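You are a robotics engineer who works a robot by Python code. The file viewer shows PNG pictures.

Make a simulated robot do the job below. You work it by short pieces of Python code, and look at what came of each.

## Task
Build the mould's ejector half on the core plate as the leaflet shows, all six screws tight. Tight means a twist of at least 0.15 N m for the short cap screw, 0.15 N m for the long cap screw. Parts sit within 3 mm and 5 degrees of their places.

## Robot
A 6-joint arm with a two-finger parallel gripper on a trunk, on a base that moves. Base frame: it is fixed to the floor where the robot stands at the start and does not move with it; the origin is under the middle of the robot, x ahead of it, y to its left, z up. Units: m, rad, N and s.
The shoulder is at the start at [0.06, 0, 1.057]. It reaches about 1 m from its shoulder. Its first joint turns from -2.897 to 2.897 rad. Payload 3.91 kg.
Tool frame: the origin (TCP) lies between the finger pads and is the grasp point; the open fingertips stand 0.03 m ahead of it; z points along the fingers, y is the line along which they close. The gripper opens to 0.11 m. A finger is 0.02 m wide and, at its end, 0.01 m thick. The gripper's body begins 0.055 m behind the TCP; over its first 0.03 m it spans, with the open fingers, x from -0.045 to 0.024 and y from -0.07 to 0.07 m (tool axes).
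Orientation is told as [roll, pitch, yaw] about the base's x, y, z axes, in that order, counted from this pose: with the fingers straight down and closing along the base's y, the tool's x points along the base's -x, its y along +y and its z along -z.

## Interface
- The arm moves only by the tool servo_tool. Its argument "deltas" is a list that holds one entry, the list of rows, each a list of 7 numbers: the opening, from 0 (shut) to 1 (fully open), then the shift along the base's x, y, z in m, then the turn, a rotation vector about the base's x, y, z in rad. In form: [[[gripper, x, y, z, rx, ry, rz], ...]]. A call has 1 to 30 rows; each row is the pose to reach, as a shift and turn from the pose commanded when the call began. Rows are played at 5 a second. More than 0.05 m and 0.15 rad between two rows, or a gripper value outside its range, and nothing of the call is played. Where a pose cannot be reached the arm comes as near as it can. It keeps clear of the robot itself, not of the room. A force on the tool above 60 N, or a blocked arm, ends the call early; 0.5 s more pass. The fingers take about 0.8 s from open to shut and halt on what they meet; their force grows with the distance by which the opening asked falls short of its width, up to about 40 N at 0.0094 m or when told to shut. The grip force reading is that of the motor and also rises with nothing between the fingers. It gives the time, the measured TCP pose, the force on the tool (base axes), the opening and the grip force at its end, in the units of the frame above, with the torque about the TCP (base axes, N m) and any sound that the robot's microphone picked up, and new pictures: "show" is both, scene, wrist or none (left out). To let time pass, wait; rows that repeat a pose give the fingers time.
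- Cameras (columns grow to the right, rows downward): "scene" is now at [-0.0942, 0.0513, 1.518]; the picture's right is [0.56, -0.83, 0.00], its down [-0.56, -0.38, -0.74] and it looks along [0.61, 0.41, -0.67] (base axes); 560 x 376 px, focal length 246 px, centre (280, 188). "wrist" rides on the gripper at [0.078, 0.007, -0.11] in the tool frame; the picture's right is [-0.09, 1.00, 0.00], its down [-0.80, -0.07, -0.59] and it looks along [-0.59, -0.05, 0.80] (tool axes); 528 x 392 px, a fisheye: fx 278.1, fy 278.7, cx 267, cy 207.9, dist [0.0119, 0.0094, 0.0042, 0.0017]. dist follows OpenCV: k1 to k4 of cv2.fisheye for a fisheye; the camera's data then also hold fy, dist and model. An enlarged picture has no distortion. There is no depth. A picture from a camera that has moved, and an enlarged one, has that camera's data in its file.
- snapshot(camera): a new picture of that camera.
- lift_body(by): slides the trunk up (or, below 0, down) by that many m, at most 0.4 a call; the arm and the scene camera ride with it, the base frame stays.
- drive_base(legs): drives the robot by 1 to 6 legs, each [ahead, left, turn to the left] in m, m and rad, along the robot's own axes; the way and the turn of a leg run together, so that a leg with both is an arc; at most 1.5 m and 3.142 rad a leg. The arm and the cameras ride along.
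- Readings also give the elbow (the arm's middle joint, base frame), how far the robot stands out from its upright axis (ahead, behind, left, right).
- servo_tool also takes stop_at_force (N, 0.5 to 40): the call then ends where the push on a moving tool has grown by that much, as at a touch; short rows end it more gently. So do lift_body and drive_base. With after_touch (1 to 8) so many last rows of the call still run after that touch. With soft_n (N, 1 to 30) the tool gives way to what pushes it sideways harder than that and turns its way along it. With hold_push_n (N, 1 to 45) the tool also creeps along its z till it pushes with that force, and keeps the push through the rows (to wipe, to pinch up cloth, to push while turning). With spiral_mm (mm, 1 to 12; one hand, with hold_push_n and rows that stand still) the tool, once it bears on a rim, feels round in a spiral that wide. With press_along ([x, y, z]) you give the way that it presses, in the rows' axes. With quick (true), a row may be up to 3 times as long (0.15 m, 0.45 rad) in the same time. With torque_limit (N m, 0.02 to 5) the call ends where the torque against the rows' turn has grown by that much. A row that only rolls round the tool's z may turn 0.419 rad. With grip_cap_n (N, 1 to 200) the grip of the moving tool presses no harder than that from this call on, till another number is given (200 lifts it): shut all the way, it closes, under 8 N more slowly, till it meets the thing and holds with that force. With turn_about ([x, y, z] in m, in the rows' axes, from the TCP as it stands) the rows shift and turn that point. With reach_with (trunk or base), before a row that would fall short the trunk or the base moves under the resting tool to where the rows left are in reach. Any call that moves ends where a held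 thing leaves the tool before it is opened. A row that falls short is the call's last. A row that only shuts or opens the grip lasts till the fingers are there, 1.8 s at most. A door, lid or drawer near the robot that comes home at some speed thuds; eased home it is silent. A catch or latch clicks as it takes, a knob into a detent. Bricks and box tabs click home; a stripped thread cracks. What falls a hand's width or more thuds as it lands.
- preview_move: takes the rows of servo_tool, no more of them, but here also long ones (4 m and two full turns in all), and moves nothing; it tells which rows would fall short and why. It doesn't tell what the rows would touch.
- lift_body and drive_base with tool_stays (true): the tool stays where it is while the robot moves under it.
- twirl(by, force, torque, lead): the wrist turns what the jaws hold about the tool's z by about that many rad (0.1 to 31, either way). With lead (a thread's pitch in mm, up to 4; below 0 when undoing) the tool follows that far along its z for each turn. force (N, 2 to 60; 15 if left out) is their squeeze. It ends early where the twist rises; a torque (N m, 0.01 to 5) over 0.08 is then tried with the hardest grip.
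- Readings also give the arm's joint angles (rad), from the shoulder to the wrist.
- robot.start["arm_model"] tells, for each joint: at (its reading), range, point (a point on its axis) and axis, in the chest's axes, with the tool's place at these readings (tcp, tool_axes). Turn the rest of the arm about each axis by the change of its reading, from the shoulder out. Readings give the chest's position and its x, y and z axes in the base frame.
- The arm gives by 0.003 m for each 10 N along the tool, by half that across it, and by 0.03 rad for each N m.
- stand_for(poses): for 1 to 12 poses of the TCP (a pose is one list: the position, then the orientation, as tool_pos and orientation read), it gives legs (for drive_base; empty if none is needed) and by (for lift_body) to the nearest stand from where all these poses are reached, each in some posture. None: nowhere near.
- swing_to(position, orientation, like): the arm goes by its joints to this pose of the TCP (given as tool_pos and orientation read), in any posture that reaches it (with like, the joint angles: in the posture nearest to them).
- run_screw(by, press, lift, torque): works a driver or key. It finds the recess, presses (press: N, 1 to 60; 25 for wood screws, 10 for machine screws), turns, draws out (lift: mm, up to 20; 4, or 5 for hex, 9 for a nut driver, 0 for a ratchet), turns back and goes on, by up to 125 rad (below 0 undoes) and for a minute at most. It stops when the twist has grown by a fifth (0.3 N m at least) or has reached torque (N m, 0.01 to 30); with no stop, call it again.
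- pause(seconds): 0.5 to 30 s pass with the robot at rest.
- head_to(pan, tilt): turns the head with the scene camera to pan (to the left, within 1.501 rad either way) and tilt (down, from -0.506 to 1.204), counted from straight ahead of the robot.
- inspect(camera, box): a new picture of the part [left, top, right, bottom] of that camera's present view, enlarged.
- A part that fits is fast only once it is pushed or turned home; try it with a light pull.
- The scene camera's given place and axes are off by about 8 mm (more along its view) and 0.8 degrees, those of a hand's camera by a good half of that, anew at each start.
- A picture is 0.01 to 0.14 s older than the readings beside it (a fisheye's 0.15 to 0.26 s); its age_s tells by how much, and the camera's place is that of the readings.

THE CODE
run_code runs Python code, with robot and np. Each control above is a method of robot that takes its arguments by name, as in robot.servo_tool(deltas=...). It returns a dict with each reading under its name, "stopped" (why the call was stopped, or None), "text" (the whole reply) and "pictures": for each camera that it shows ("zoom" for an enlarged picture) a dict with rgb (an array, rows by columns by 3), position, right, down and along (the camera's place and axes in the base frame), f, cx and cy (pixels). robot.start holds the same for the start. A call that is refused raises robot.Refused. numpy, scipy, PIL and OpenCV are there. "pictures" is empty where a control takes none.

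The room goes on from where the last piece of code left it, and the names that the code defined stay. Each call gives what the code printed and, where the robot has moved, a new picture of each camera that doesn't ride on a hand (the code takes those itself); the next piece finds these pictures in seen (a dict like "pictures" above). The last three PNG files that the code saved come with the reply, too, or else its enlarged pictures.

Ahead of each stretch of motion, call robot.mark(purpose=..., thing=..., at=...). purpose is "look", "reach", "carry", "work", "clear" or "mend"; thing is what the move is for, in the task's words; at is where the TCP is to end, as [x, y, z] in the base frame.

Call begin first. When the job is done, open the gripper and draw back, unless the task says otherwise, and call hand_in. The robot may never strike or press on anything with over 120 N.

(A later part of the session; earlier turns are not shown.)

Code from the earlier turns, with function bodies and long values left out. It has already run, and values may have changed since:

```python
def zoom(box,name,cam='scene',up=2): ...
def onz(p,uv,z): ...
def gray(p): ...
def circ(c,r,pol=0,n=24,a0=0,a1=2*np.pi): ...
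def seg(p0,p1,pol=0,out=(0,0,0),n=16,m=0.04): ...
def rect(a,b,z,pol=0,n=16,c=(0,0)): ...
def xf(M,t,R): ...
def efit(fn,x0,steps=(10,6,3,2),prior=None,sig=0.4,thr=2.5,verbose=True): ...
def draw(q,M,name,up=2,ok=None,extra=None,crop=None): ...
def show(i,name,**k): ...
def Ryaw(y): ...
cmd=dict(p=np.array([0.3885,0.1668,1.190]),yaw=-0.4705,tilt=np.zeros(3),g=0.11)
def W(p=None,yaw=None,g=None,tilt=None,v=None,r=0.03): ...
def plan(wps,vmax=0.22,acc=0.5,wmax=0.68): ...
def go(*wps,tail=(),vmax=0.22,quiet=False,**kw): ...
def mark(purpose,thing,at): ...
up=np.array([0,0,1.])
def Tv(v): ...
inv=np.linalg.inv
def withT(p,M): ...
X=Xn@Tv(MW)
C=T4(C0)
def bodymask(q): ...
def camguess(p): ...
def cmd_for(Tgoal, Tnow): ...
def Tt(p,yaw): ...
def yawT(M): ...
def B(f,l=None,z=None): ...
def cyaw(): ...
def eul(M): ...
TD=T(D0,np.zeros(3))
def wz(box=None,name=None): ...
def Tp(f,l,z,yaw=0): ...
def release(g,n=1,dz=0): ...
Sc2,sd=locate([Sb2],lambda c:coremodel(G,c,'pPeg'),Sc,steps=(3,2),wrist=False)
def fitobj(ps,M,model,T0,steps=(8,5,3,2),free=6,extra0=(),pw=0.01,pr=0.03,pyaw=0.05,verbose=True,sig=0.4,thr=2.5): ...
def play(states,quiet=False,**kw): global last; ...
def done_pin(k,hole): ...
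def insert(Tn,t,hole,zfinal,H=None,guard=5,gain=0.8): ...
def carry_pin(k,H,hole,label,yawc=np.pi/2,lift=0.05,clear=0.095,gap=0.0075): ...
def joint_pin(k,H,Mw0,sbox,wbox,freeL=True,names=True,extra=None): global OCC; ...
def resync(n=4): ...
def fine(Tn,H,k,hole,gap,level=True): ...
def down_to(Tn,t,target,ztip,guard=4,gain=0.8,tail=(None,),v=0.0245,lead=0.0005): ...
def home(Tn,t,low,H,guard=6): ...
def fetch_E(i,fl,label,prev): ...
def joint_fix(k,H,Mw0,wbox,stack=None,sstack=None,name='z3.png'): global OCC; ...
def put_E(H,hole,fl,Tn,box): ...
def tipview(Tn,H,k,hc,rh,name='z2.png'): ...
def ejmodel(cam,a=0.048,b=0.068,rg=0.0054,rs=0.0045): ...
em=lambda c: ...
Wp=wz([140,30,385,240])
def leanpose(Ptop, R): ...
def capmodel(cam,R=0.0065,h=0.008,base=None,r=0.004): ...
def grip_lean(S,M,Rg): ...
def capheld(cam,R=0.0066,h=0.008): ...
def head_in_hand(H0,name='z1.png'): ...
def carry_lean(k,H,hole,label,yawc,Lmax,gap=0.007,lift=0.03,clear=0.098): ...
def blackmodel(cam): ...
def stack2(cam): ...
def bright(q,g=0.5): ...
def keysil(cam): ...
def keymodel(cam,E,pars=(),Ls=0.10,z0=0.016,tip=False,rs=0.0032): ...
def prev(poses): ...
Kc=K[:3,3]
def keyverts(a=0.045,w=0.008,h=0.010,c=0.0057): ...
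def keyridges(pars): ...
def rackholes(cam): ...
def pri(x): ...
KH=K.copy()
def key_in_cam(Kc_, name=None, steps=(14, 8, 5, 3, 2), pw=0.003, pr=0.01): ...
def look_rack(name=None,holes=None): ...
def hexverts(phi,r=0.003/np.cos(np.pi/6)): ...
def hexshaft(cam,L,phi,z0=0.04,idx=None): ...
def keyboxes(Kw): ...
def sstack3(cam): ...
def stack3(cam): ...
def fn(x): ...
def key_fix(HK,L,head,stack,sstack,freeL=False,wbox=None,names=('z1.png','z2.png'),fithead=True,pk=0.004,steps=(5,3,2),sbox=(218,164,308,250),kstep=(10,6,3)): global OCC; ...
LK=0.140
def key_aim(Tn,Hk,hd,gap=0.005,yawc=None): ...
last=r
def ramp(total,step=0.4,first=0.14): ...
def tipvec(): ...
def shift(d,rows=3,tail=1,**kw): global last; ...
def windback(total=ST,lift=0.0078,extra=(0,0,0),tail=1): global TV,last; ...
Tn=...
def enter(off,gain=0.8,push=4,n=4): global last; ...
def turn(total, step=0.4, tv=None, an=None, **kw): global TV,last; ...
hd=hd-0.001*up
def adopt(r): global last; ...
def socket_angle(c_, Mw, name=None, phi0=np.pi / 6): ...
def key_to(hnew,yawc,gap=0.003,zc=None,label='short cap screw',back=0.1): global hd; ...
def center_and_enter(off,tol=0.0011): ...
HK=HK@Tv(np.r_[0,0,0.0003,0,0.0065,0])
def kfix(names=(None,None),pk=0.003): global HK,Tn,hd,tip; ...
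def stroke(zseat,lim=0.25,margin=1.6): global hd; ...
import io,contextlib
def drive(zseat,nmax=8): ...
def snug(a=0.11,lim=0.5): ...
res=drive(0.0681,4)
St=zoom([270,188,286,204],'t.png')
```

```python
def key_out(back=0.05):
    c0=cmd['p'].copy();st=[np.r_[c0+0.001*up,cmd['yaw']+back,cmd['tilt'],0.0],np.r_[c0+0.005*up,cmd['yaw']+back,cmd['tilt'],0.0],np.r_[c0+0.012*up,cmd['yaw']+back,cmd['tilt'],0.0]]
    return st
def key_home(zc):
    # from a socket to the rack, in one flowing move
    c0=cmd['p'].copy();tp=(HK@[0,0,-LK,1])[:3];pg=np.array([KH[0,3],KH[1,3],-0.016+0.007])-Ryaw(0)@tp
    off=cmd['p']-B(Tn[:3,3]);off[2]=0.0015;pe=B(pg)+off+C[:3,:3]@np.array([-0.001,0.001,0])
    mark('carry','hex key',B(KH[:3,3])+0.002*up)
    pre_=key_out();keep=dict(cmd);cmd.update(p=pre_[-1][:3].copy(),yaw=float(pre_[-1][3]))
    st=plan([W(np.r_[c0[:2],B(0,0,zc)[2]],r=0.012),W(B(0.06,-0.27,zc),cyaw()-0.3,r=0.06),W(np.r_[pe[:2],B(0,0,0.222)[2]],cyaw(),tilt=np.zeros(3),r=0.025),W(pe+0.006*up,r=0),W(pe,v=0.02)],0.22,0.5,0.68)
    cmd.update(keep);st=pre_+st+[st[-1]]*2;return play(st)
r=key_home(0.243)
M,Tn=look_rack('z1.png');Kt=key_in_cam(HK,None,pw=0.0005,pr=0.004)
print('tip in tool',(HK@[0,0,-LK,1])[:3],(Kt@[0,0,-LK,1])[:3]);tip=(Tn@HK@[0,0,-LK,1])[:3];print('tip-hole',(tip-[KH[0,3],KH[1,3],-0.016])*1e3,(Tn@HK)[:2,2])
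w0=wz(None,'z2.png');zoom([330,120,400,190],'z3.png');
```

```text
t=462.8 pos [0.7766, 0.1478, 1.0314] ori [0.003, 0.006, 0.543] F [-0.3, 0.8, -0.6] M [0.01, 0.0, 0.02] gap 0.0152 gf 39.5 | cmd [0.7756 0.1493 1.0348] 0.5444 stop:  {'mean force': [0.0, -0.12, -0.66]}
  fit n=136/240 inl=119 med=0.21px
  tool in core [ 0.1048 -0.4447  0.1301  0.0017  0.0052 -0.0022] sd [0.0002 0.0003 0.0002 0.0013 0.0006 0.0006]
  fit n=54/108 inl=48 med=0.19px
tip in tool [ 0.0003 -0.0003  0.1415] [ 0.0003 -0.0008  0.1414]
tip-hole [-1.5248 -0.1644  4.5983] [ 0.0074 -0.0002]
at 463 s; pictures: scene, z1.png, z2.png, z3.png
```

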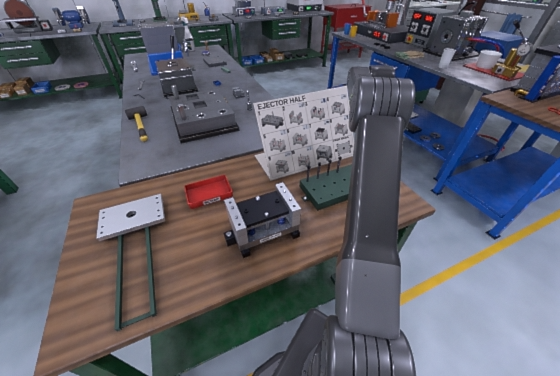

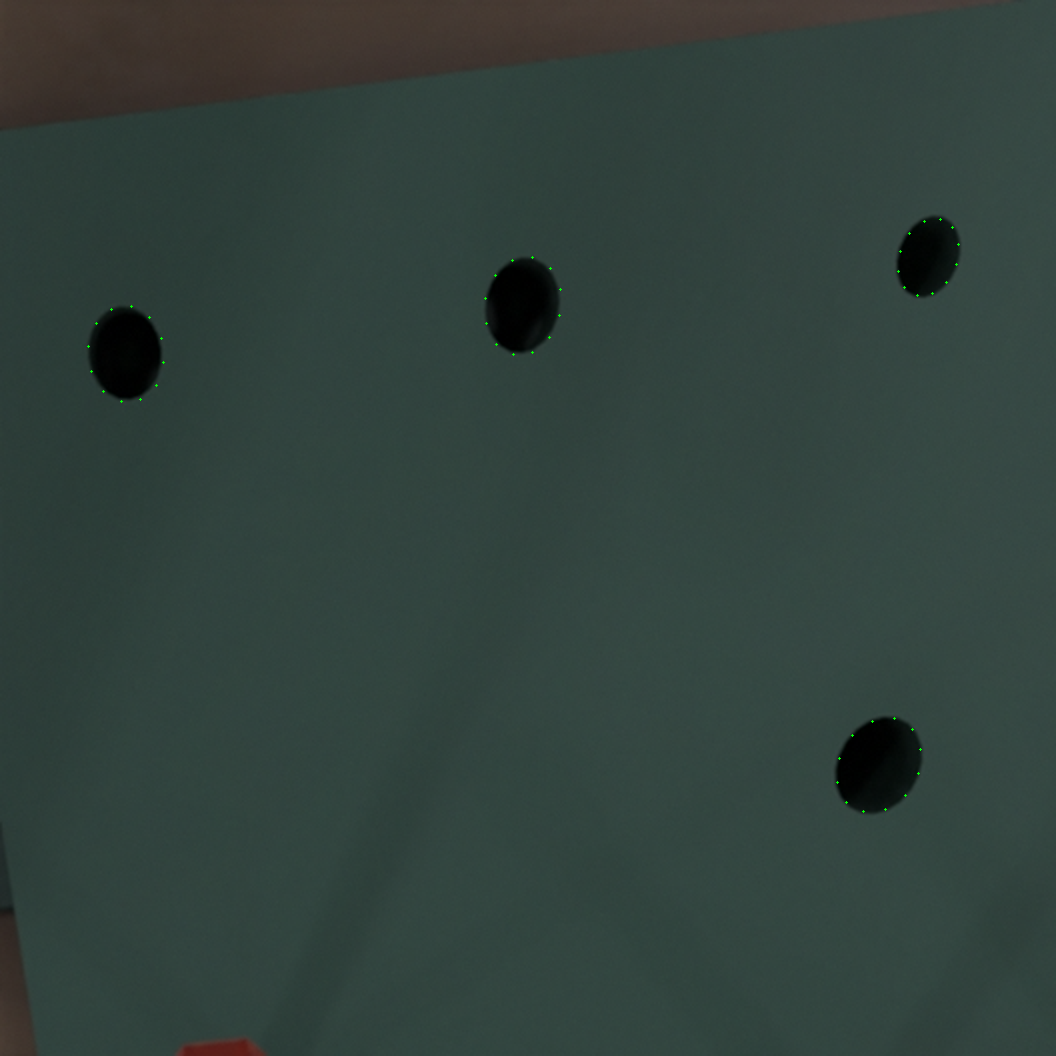

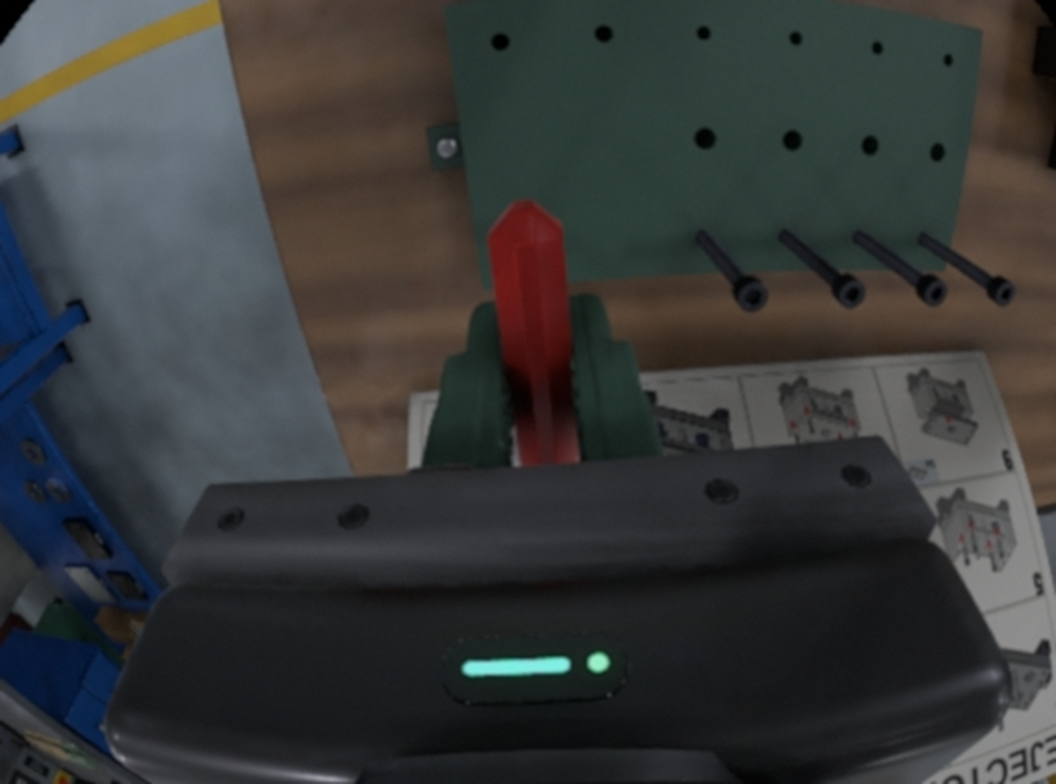

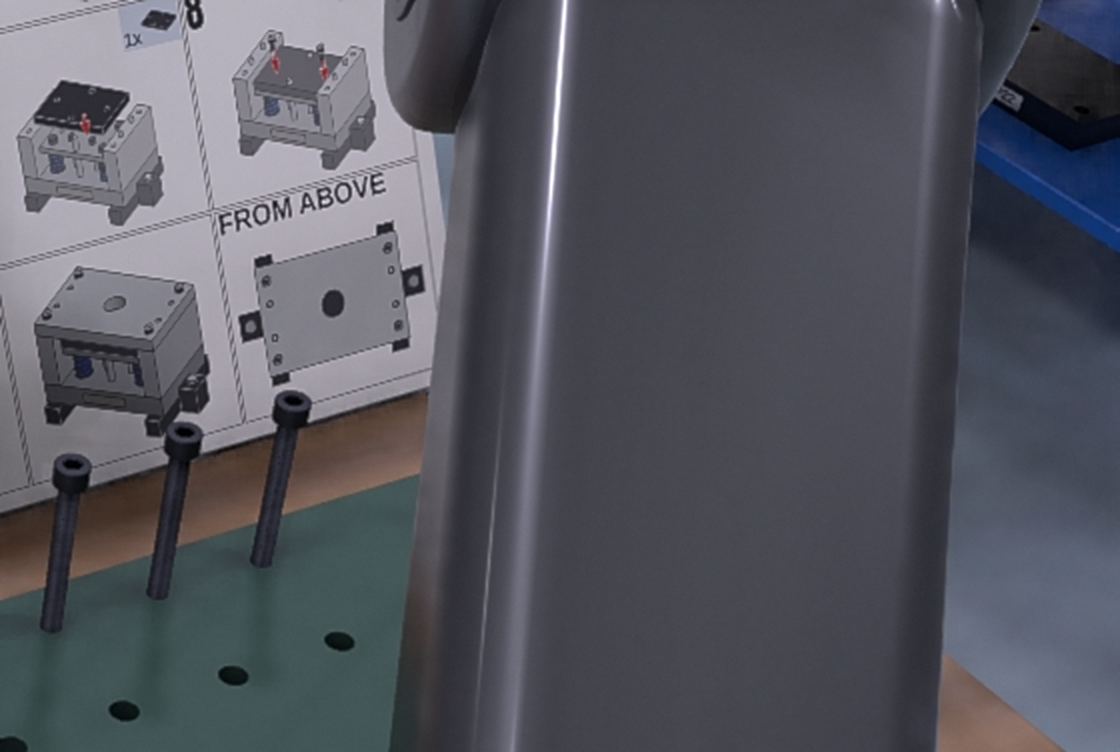

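```python
def key_down(tip,gain=0.95):
    o=tip-[KH[0,3],KH[1,3],-0.016];d=C[:3,:3]@np.r_[-o[:2]*gain,0];p=cmd['p']+d
    return go(W(p-0.001*up,r=0,v=0.005),W(p-(o[2]+0.003)*up,r=0,v=0.009),W(p-(o[2]+0.027)*up,r=0),W(p-(o[2]+0.0295)*up,v=0.01),vmax=0.0245,stop_at_force=4,tail=(None,))
r=key_down(tip)
M,Tn=look_rack();tip=(Tn@HK@[0,0,-LK,1])[:3];print('tip-hole',(tip-[KH[0,3],KH[1,3],-0.016])*1e3,(Tn@HK)[:2,2],'handle',(Tn@HK)[:3,3],KH[:3,3])
```

```text
t=465.6 pos [0.779, 0.1497, 0.998] ori [0.003, 0.002, 0.542] F [1.4, 0.0, -0.2] M [0.02, -0.12, 0.05] gap 0.0152 gf 40.2 | cmd [0.7768 0.1502 1.0007] 0.5444 stop:  {}
  fit n=137/240 inl=120 med=0.18px
  tool in core [ 0.1053 -0.4438  0.0976  0.0002  0.001  -0.0023] sd [0.0002 0.0003 0.0002 0.0012 0.0006 0.0005]
tip-hole [ -0.5109   0.5721 -27.9055] [0.0032 0.0012] handle [ 0.1052 -0.4439  0.0961] [ 0.1053 -0.4446  0.0941]
at 466 s; pictures: scene, 839_zoom.png, 840_zoom.png
```

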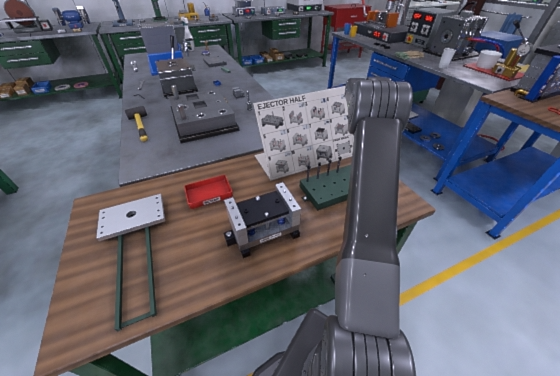

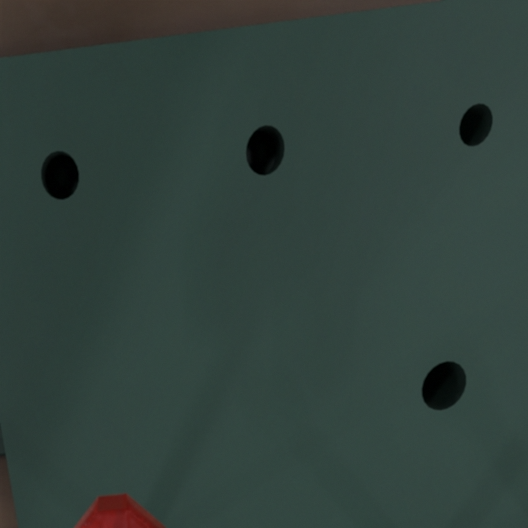

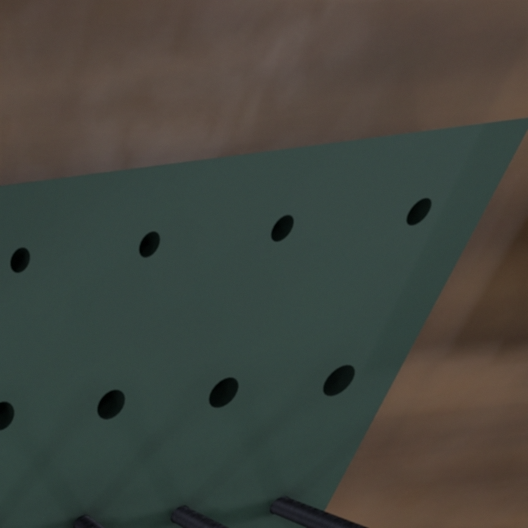

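```python
Sp=zoom([92,188,170,246],'t.png');gray(Sp);Smould=zoom([218,176,308,256],'t.png');gray(Smould)
def fs(x): Ms=Sc2@Tv(x);return [(withT(Smould,Ms),sstack3(Ms[:3,3]))]
xs=efit(fs,np.zeros(6),steps=(8,5,3,2),prior=lambda x:np.r_[x[:3]/0.002,x[3:6]/0.003],thr=1.5);Ms=Sc2@Tv(xs)
def topmodel(cam,a=0.063,b=0.098,rc=0.0165,rs=0.0045,rd=0.0042,th=0.016,parts='ocsd',fs_=0.046,fd=0.02,lh=0.0845):
    o=[]
    if 'o' in parts:o.append(rect(a,b,0,0,20))
    if 'c' in parts:o.append(circ((0,0,0),rc,0,32))
    for s in (1,-1):
        for t in (1,-1):
            if 's' in parts:o.append(circ((s*fs_,t*lh,0),rs,0,14))
            if 'd' in parts:o.append(circ((s*fd,t*lh,0),rd,0,14))
    if 'b' in parts:o+=[seg((-a,-b,-th),(-a,b,-th),0,(-1,0,0),20)]
    return np.vstack(o)
q=withT(Sp,Ms);draw(q,None,'z1.png');print([onz(q,np.array(uv)/2,-0.018).round(4) for uv in [(560,340)]])
draw(q,xf(topmodel(0,parts='ocsdb'),np.array([0.215,0.39,-0.018]),np.eye(3)),'z2.png')
draw(withT(Smould,Ms),None,'z3.png')
```

```text
fit n=358/388 inl=351 med=0.18px
[array([ 0.217 ,  0.3897, -0.018 ])]
at 466 s; pictures: z1.png, z2.png, z3.png
```

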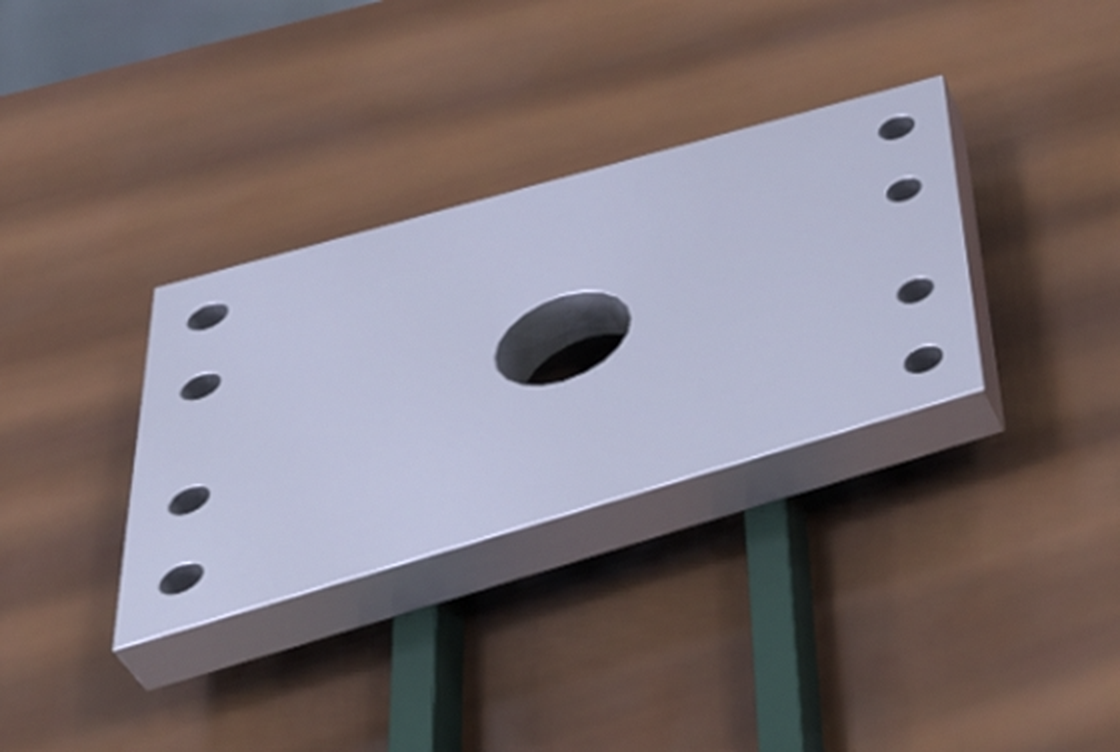

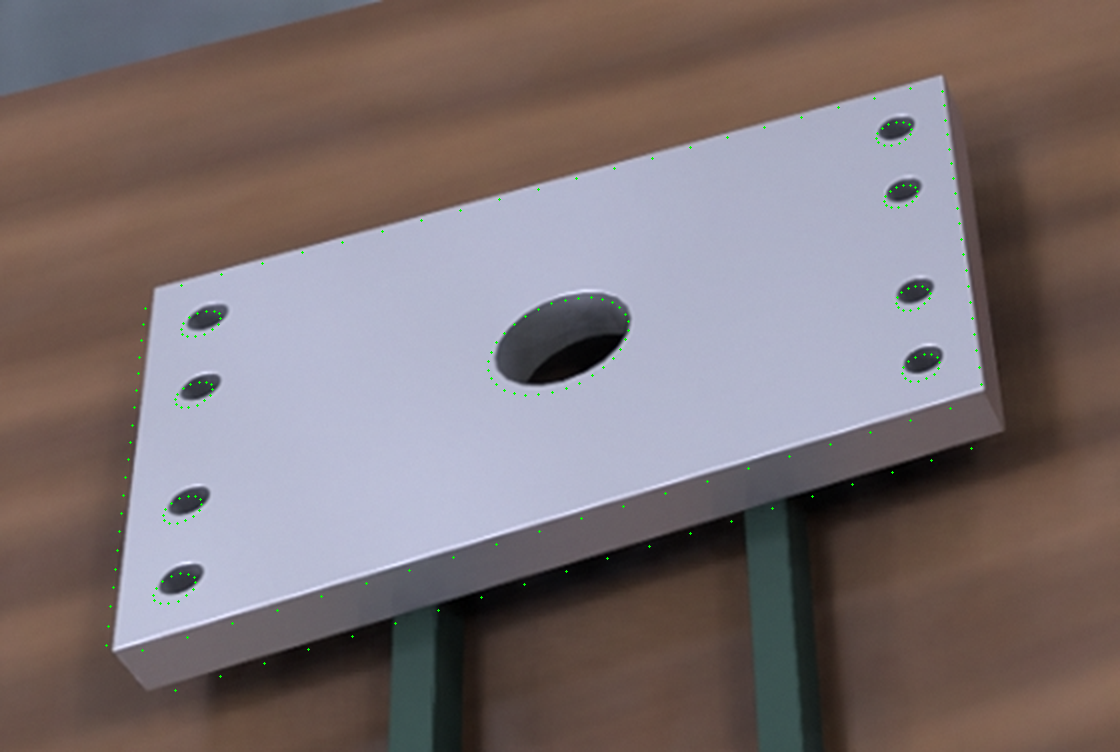

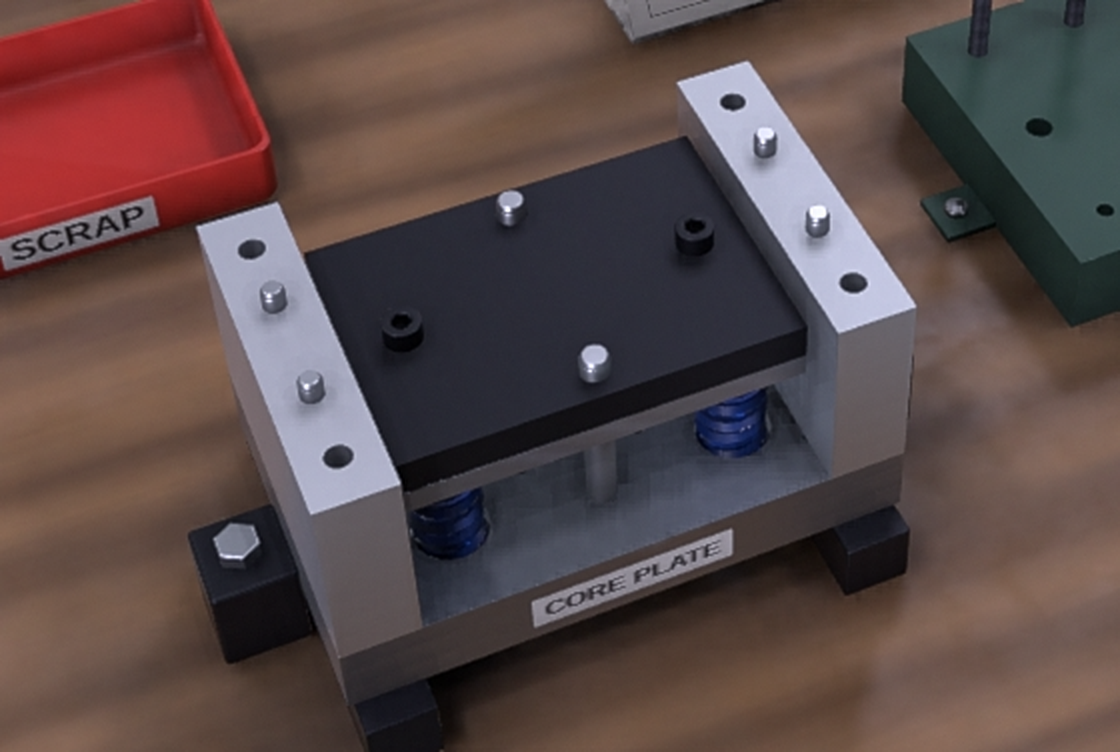

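```python
TP=fitobj([Sp],Ms,lambda c,a,b,rc,rs,rd,th:topmodel(c,a,b,rc,rs,rd,th,'ocsdb'),Tp(0.2175,0.389,-0.018),steps=(8,5,3,2),free=4,extra0=(0.063,0.098,0.0165,0.0045,0.0042,0.016))
print(eul(TP),fitobj.x,efit.sd);TPD=fitobj.x.copy();show(0,'z1.png')
gp=(TP@[-0.038,0,0.0145,1])[:3]
prev([(B(Kc[0],Kc[1],0.15),cyaw()),(B(0.13,-0.12,0.15),cyaw()+0.8),(B(gp)+0.06*up,cyaw()+np.pi/2),(B(gp),cyaw()+np.pi/2),(B(gp)+0.04*up,cyaw()+np.pi/2),(B(-0.038,0.2,0.14),cyaw()+np.pi/2),(B(-0.038,0,0.14),cyaw()+np.pi/2),(B(-0.038,0,0.1025),cyaw()+np.pi/2)])
```

```text
fit n=244/244 inl=244 med=0.13px
[ 0.2198  0.3898 -0.0202 -0.      0.     -0.0002] [0.0629 0.0979 0.0159 0.0045 0.0043 0.0163] [0.0003 0.0001 0.0002 0.     0.     0.0003 0.0001 0.     0.     0.     0.     0.0001]
every row is in reach
at 466 s; pictures: scene, z1.png
```

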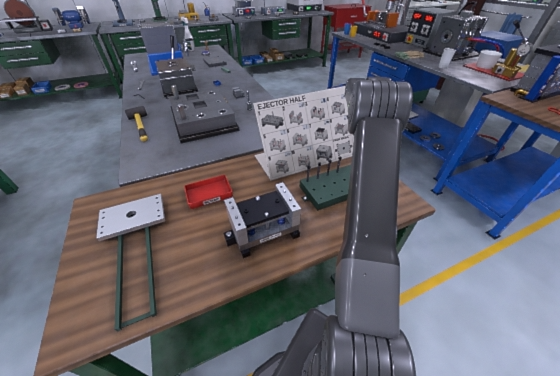

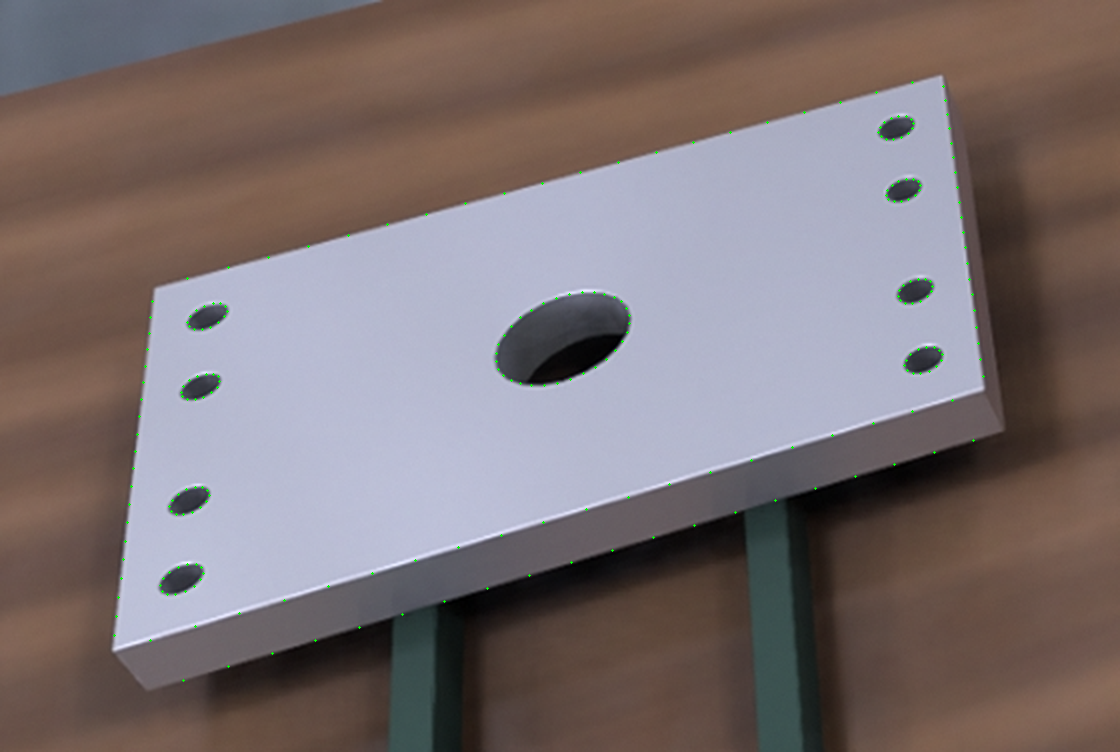

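```python
TPD=(0.063,0.098,0.016,0.0045,0.0043,0.016)
c0=cmd['p'].copy()
mark('clear','hex key',c0+0.055*up);release(0.030,dz=-0.002)
cmd['p']=cmd['p']+np.r_[0,0,0]
gp=(TP@[-0.0378,0,0.0145,1])[:3];mark('reach','clamp plate',B(gp))
go(W(c0+0.064*up,r=0.012),W(B(0.125,-0.15,0.165),cyaw()+0.6,0.045,r=0.1),W(B(gp[0]-0.003,gp[1]-0.03,0.10),cyaw()+np.pi/2,0.0625,np.zeros(3),r=0.05),W(B(gp)+0.032*up),tail=(None,None),vmax=0.28)
w0=wz(None,'z1.png');M=camguess(w0);print(eul(M@inv(X)@TD));OCC=[]
Wp=wz([130,0,400,230])
TPw=fitobj([Wp],M,lambda c:topmodel(c,*TPD),TP,steps=(12,8,5,3,2),pr=0.005);print(eul(TPw));show(0,'z2.png')
zoom([345,132,385,176],'z3.png');
```

```text
Traceback (most recent call last):
  File "code146", line 7, in <module>
    go(W(c0+0.064*up,r=0.012),W(B(0.125,-0.15,0.165),cyaw()+0.6,0.045,r=0.1),W(B(gp[0]-0.003,gp[1]-0.03,0.10),cyaw()+np.pi/2,0.0625,np.zeros(3),r=0.05),W(B(gp)+0.032*up),tail=(None,None),vmax=0.28)
    ~~^^^^^^^^^^^^^^^^^^^^^^^^^^^^^^^^^^^^^^^^^^^^^^^^^^^^^^^^^^^^^^^^^^^^^^^^^^^^^^^^^^^^^^^^^^^^^^^^^^^^^^^^^^^^^^^^^^^^^^^^^^^^^^^^^^^^^^^^^^^^^^^^^^^^^^^^^^^^^^^^^^^^^^^^^^^^^^^^^^^^^^^^^^^^^^^
  File "code15", line 64, in go
    return play(st,quiet,**kw)
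  File "code61", line 10, in play
    r=robot.servo_tool(deltas=[torows(ch)],**kw);last=r;s=ch[-1]
Refused: row 4 steps farther than a row can; nothing moved
at 466 s; pictures: scene
```

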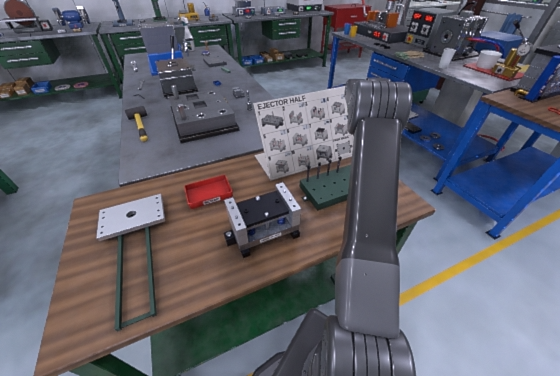

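```python
print(last['finger_gap'])
go(W(c0+0.064*up,r=0.012),W(B(0.125,-0.15,0.165),cyaw()+0.6,0.045,r=0.1),W(B(gp[0]-0.003,gp[1]-0.03,0.10),cyaw()+np.pi/2,0.0625,np.zeros(3),r=0.05),W(B(gp)+0.032*up),tail=(None,None),vmax=0.24)
w0=wz(None,'z1.png');M=camguess(w0);print(eul(M@inv(X)@TD));OCC=[]
Wp=wz([130,0,400,230])
TPw=fitobj([Wp],M,lambda c:topmodel(c,*TPD),TP,steps=(12,8,5,3,2),pr=0.005);print(eul(TPw));show(0,'z2.png')
zoom([345,132,385,176],'z3.png');
```

```text
0.0304
t=472.5 pos [0.4143, 0.902, 0.9244] ori [0.002, 0.003, 2.116] F [0.1, 0.3, 0.2] M [0.01, 0.0, -0.01] gap 0.0625 gf 0.0 | cmd [0.4114 0.9024 0.927 ] 2.1152 stop:  {'mean force': [-0.07, 0.03, -0.1]}
[0.1844 0.3889 0.0235 0.0012 0.0031 1.5712]
  fit n=104/224 inl=92 med=0.17px
[ 0.2218  0.3897 -0.0194 -0.0004  0.0013  0.0014]
at 473 s; pictures: scene, z1.png, z2.png, z3.png
```

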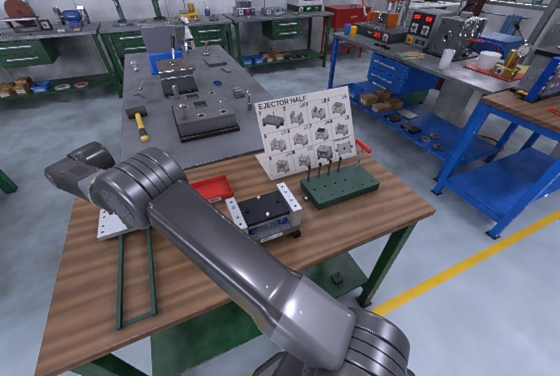

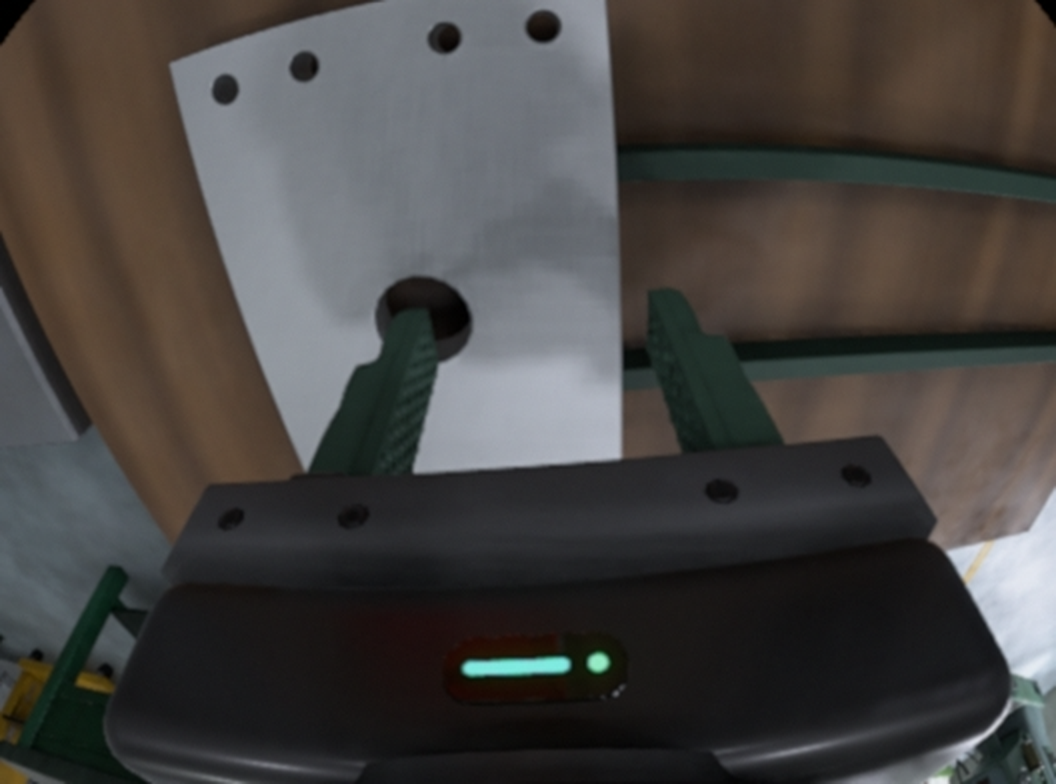

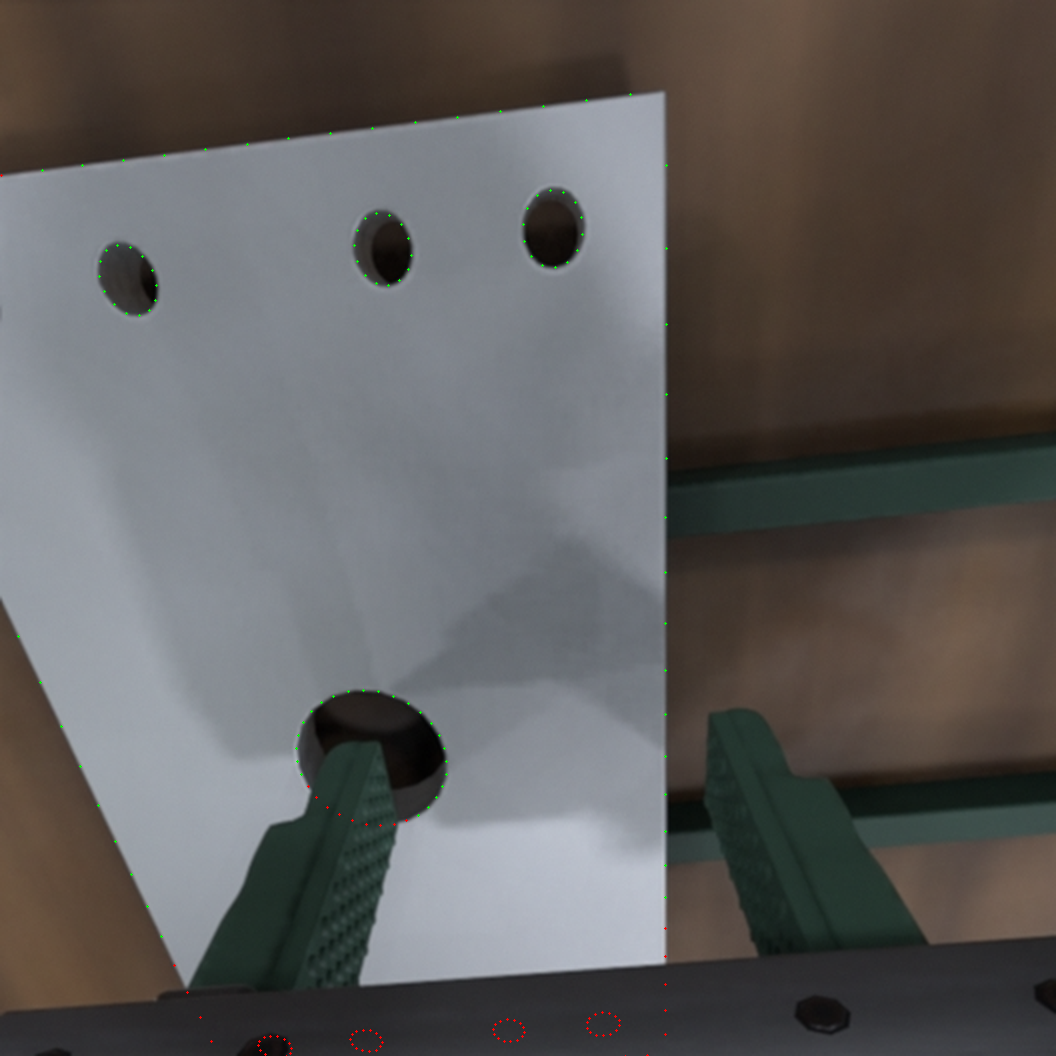

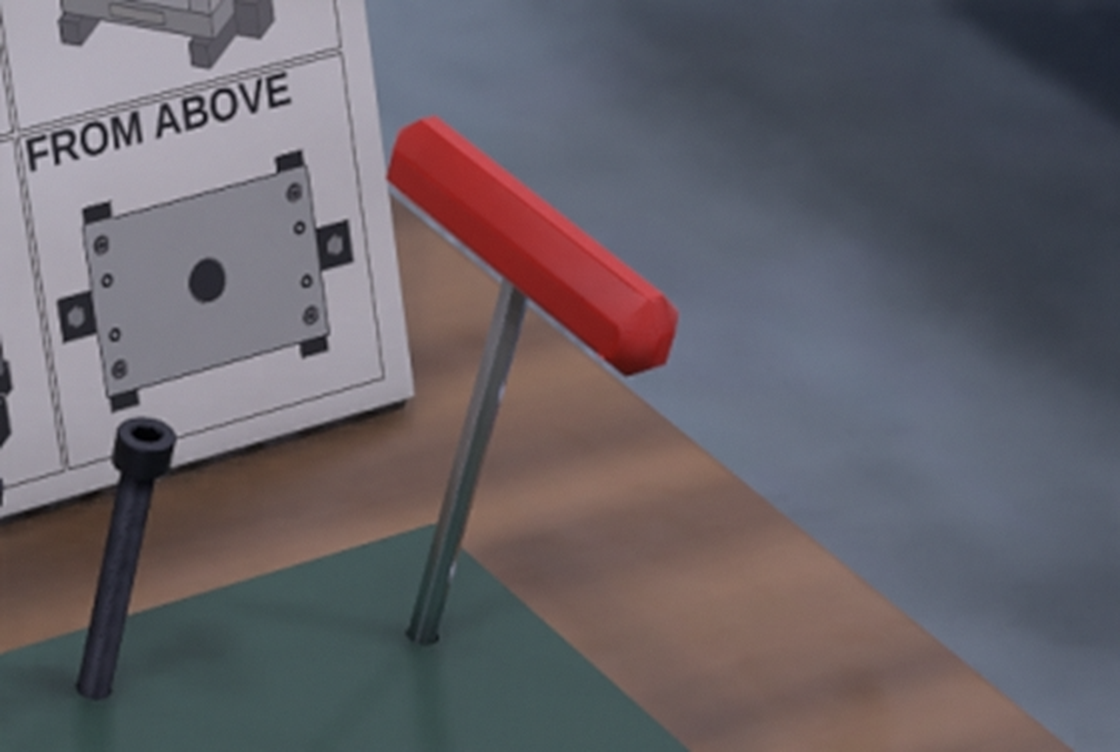

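```python
gp=(TPw@[-0.0378,0,0.015,1])[:3]
p,yw,tl=cmd_for(Tt(gp,np.pi/2+yawT(TPw)),M@inv(X))
r=go(W(p+0.018*up,yw,tilt=tl),W(p),vmax=0.06,tail=(None,))
w0=wz(None);M=camguess(w0);Wp=wz([100,0,400,230])
TPw=fitobj([Wp],M,lambda c:topmodel(c,*TPD),TPw,steps=(12,8,5,3,2),pr=0.005);print('tool in plate',eul(inv(TPw)@M@inv(X)@TD));show(0,'z2.png')
e=eul(inv(TPw)@M@inv(X)@TD)
if abs(e[0]+0.0378)<0.002 and abs(e[1])<0.0015 and 0.0125<e[2]<0.0175 and np.linalg.norm(last['contact_force'])<3:
    r=go(W(cmd['p']+TPw[:3,:3]@C[:3,:3]@np.r_[(-0.0378-e[0])*0.7,-e[1]*0.7,0],g=0.055),tail=(0.045,0,0,0))
    w0=wz(None,'z1.png');M=camguess(w0);Wp=wz([100,0,400,230])
    TPw=fitobj([Wp],M,lambda c:topmodel(c,*TPD),TPw,steps=(12,8,5,3,2),pr=0.005);HT=X@inv(M)@TPw;print('tool in plate',eul(inv(HT)@TD),'plate',eul(TPw));show(0,'z2.png')
```

```text
t=473.4 pos [0.4112, 0.9022, 0.8981] ori [0.002, 0.003, 2.116] F [0.3, -0.4, 0.8] M [0.03, 0.01, -0.01] gap 0.0625 gf 0.0 | cmd [0.4108 0.9029 0.8991] 2.1161 stop:  {}
  fit n=110/224 inl=95 med=0.22px
tool in plate [-0.0374 -0.0012  0.0196 -0.0003  0.0054  1.5704]
at 473 s; pictures: scene, z2.png
```

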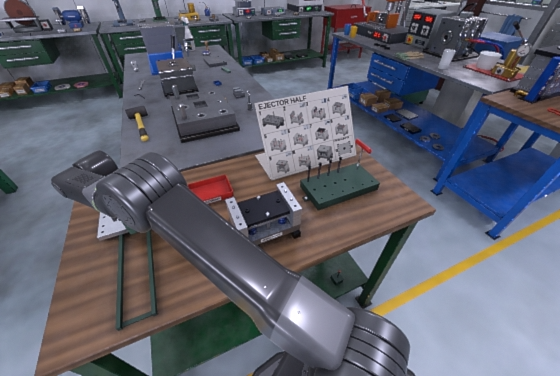

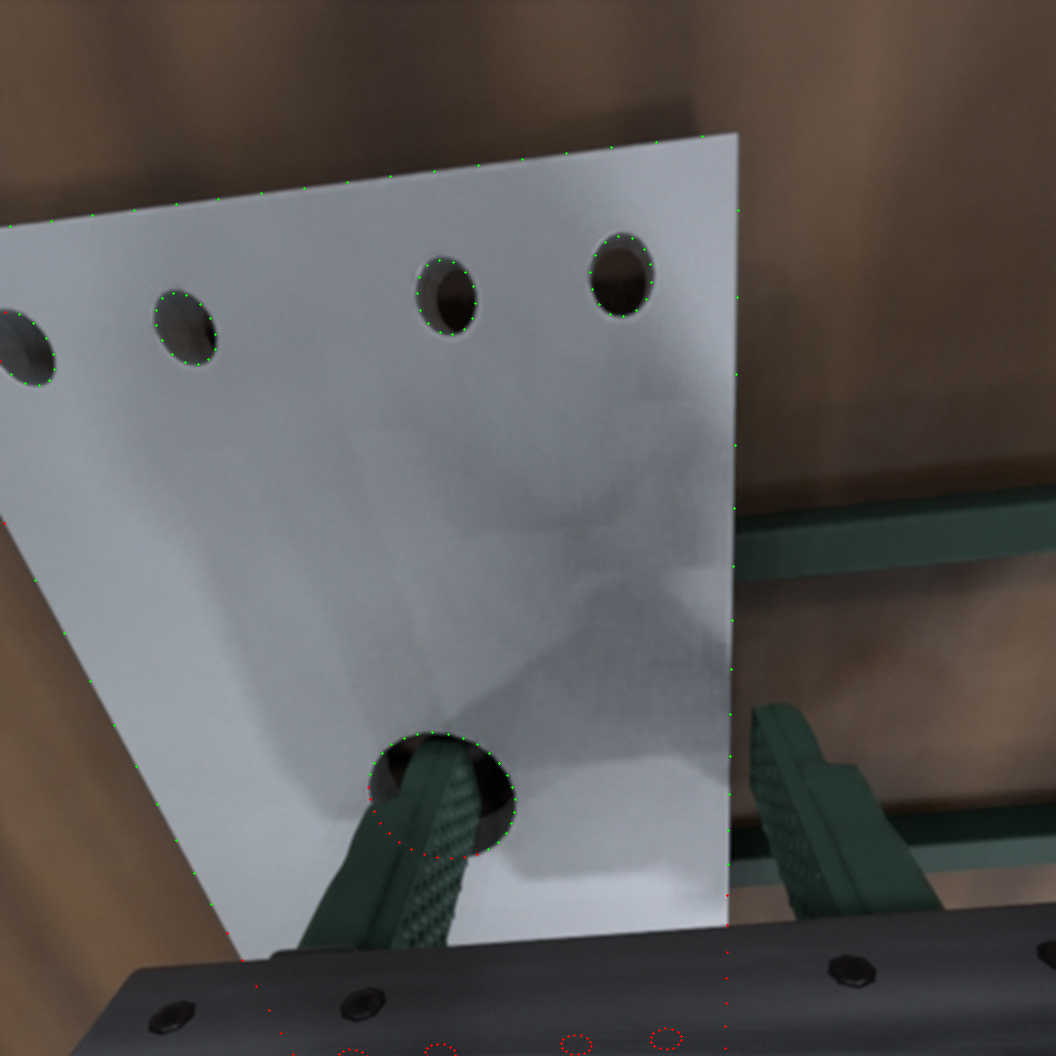

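```python
r=go(W(cmd['p']+C[:3,:3]@np.r_[-0.0003,0.001,-0.0017],g=0.056),tail=(0.045,0,0,0))
w0=wz(None,'z1.png');M=camguess(w0);Wp=wz([100,0,400,230])
TPw=fitobj([Wp],M,lambda c:topmodel(c,*TPD),TPw,steps=(12,8,5,3,2),pr=0.005);HT=X@inv(M)@TPw;print('tool in plate',eul(inv(HT)@TD),'plate',eul(TPw));show(0,'z2.png')
```

```text
t=475.0 pos [0.4119, 0.9025, 0.8945] ori [0.0, 0.001, 2.116] F [1.7, 1.1, -0.2] M [-0.13, -0.03, 0.02] gap 0.0467 gf 40.1 | cmd [0.41   0.9036 0.8974] 2.1161 stop:  {'mean force': [-1.2, -0.27, 0.33]}
  fit n=88/224 inl=72 med=0.22px
tool in plate [-0.0394 -0.0005  0.0127  0.0015  0.0022  1.5697] plate [ 0.2212  0.3903 -0.0187  0.0002 -0.0009  0.0016]
at 475 s; pictures: scene, z1.png, z2.png
```

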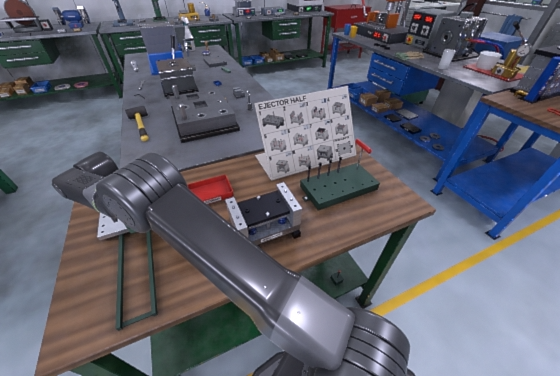

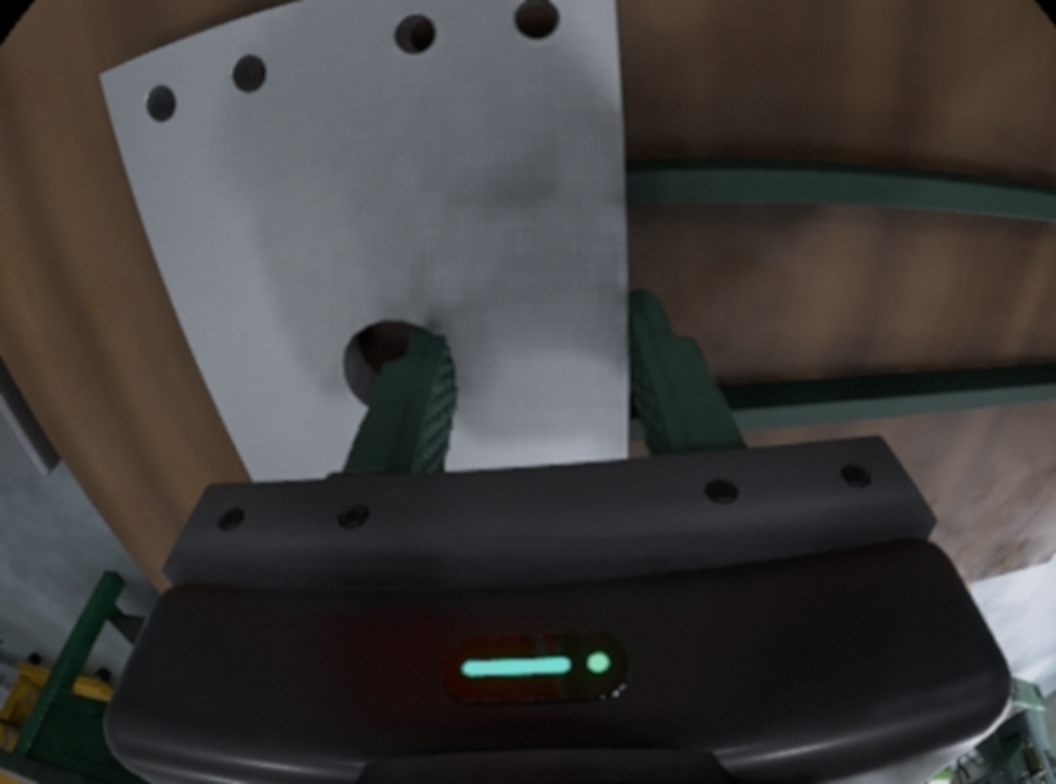

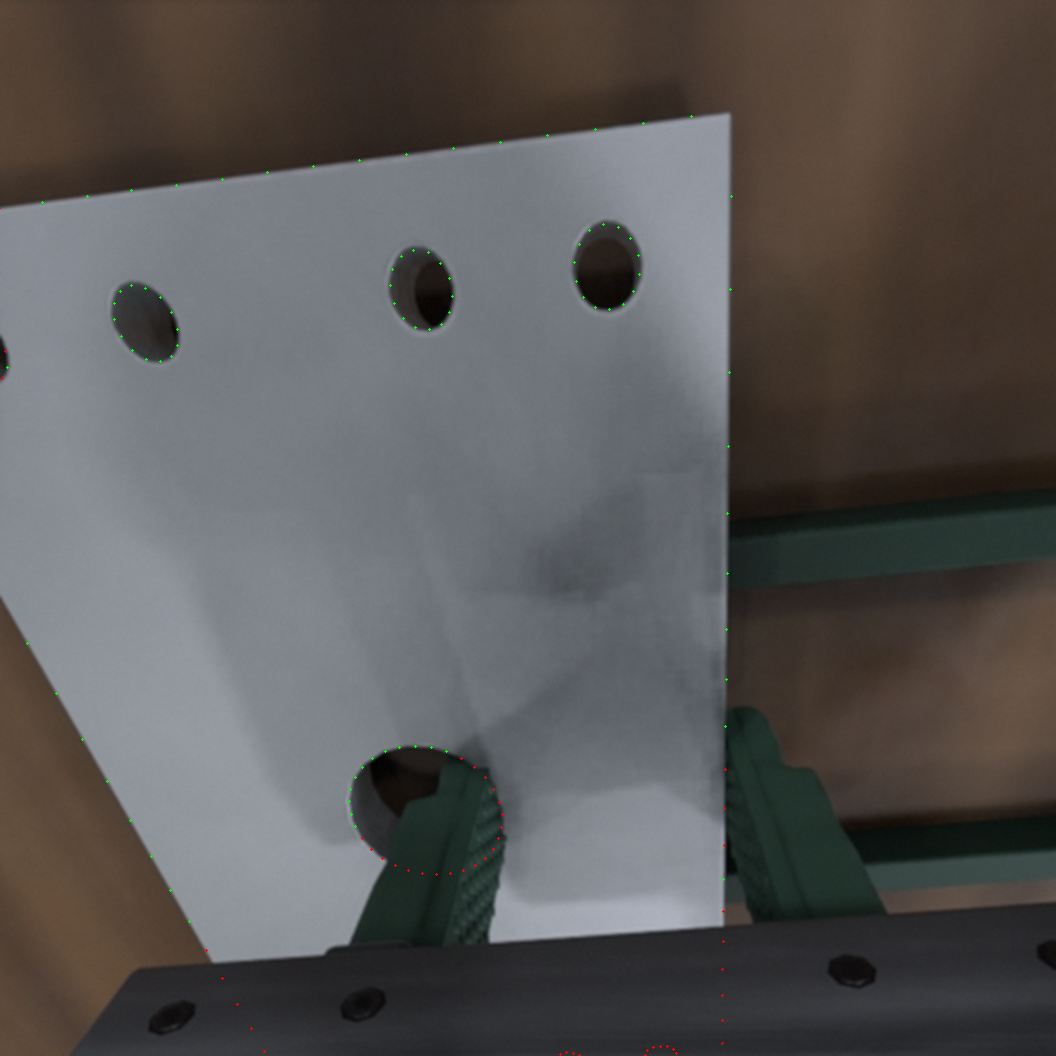

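```python
mark('carry','clamp plate',B(-0.0394,0,0.088+0.0127))
def plate_in_hand(H0,name=None):
    Wp=wz([60,0,400,230]);global OCC;OCC=[]
    q=withT(Wp,X);q['mask']=bodymask(q)
    def fn(x):
        P_=H0@Tv(x);return [(q,xf(topmodel(0,*TPD),P_[:3,3],P_[:3,:3]))]
    x=efit(fn,np.zeros(6),steps=(14,8,5,3,2),prior=lambda x:np.r_[x[:3]/0.002,x[3:]/0.03])
    if name:show(0,name)
    H=H0@Tv(x);print('  tool in plate',eul(inv(H)@TD),'sd',efit.sd.round(4));return H
r=go(W(cmd['p']+0.025*up),vmax=0.05,tail=(None,None))
HT1=plate_in_hand(HT,'z2.png');print(r['mean force'] if 'mean force' in r else '')
```

```text
t=476.0 pos [0.4115, 0.9021, 0.9196] ori [0.009, -0.001, 2.116] F [0.4, 0.4, -10.1] M [-0.21, 0.34, 0.0] gap 0.0467 gf 39.3 | cmd [0.41   0.9036 0.9224] 2.1161 stop:  {'mean force': [0.15, 0.07, -10.49]}
  fit n=111/224 inl=98 med=0.20px
  tool in plate [-0.0395 -0.0006  0.0126 -0.0017  0.0004  1.5706] sd [0.0001 0.     0.0001 0.0015 0.002  0.0005]
[0.15, 0.07, -10.49]
at 476 s; pictures: scene, z2.png
```

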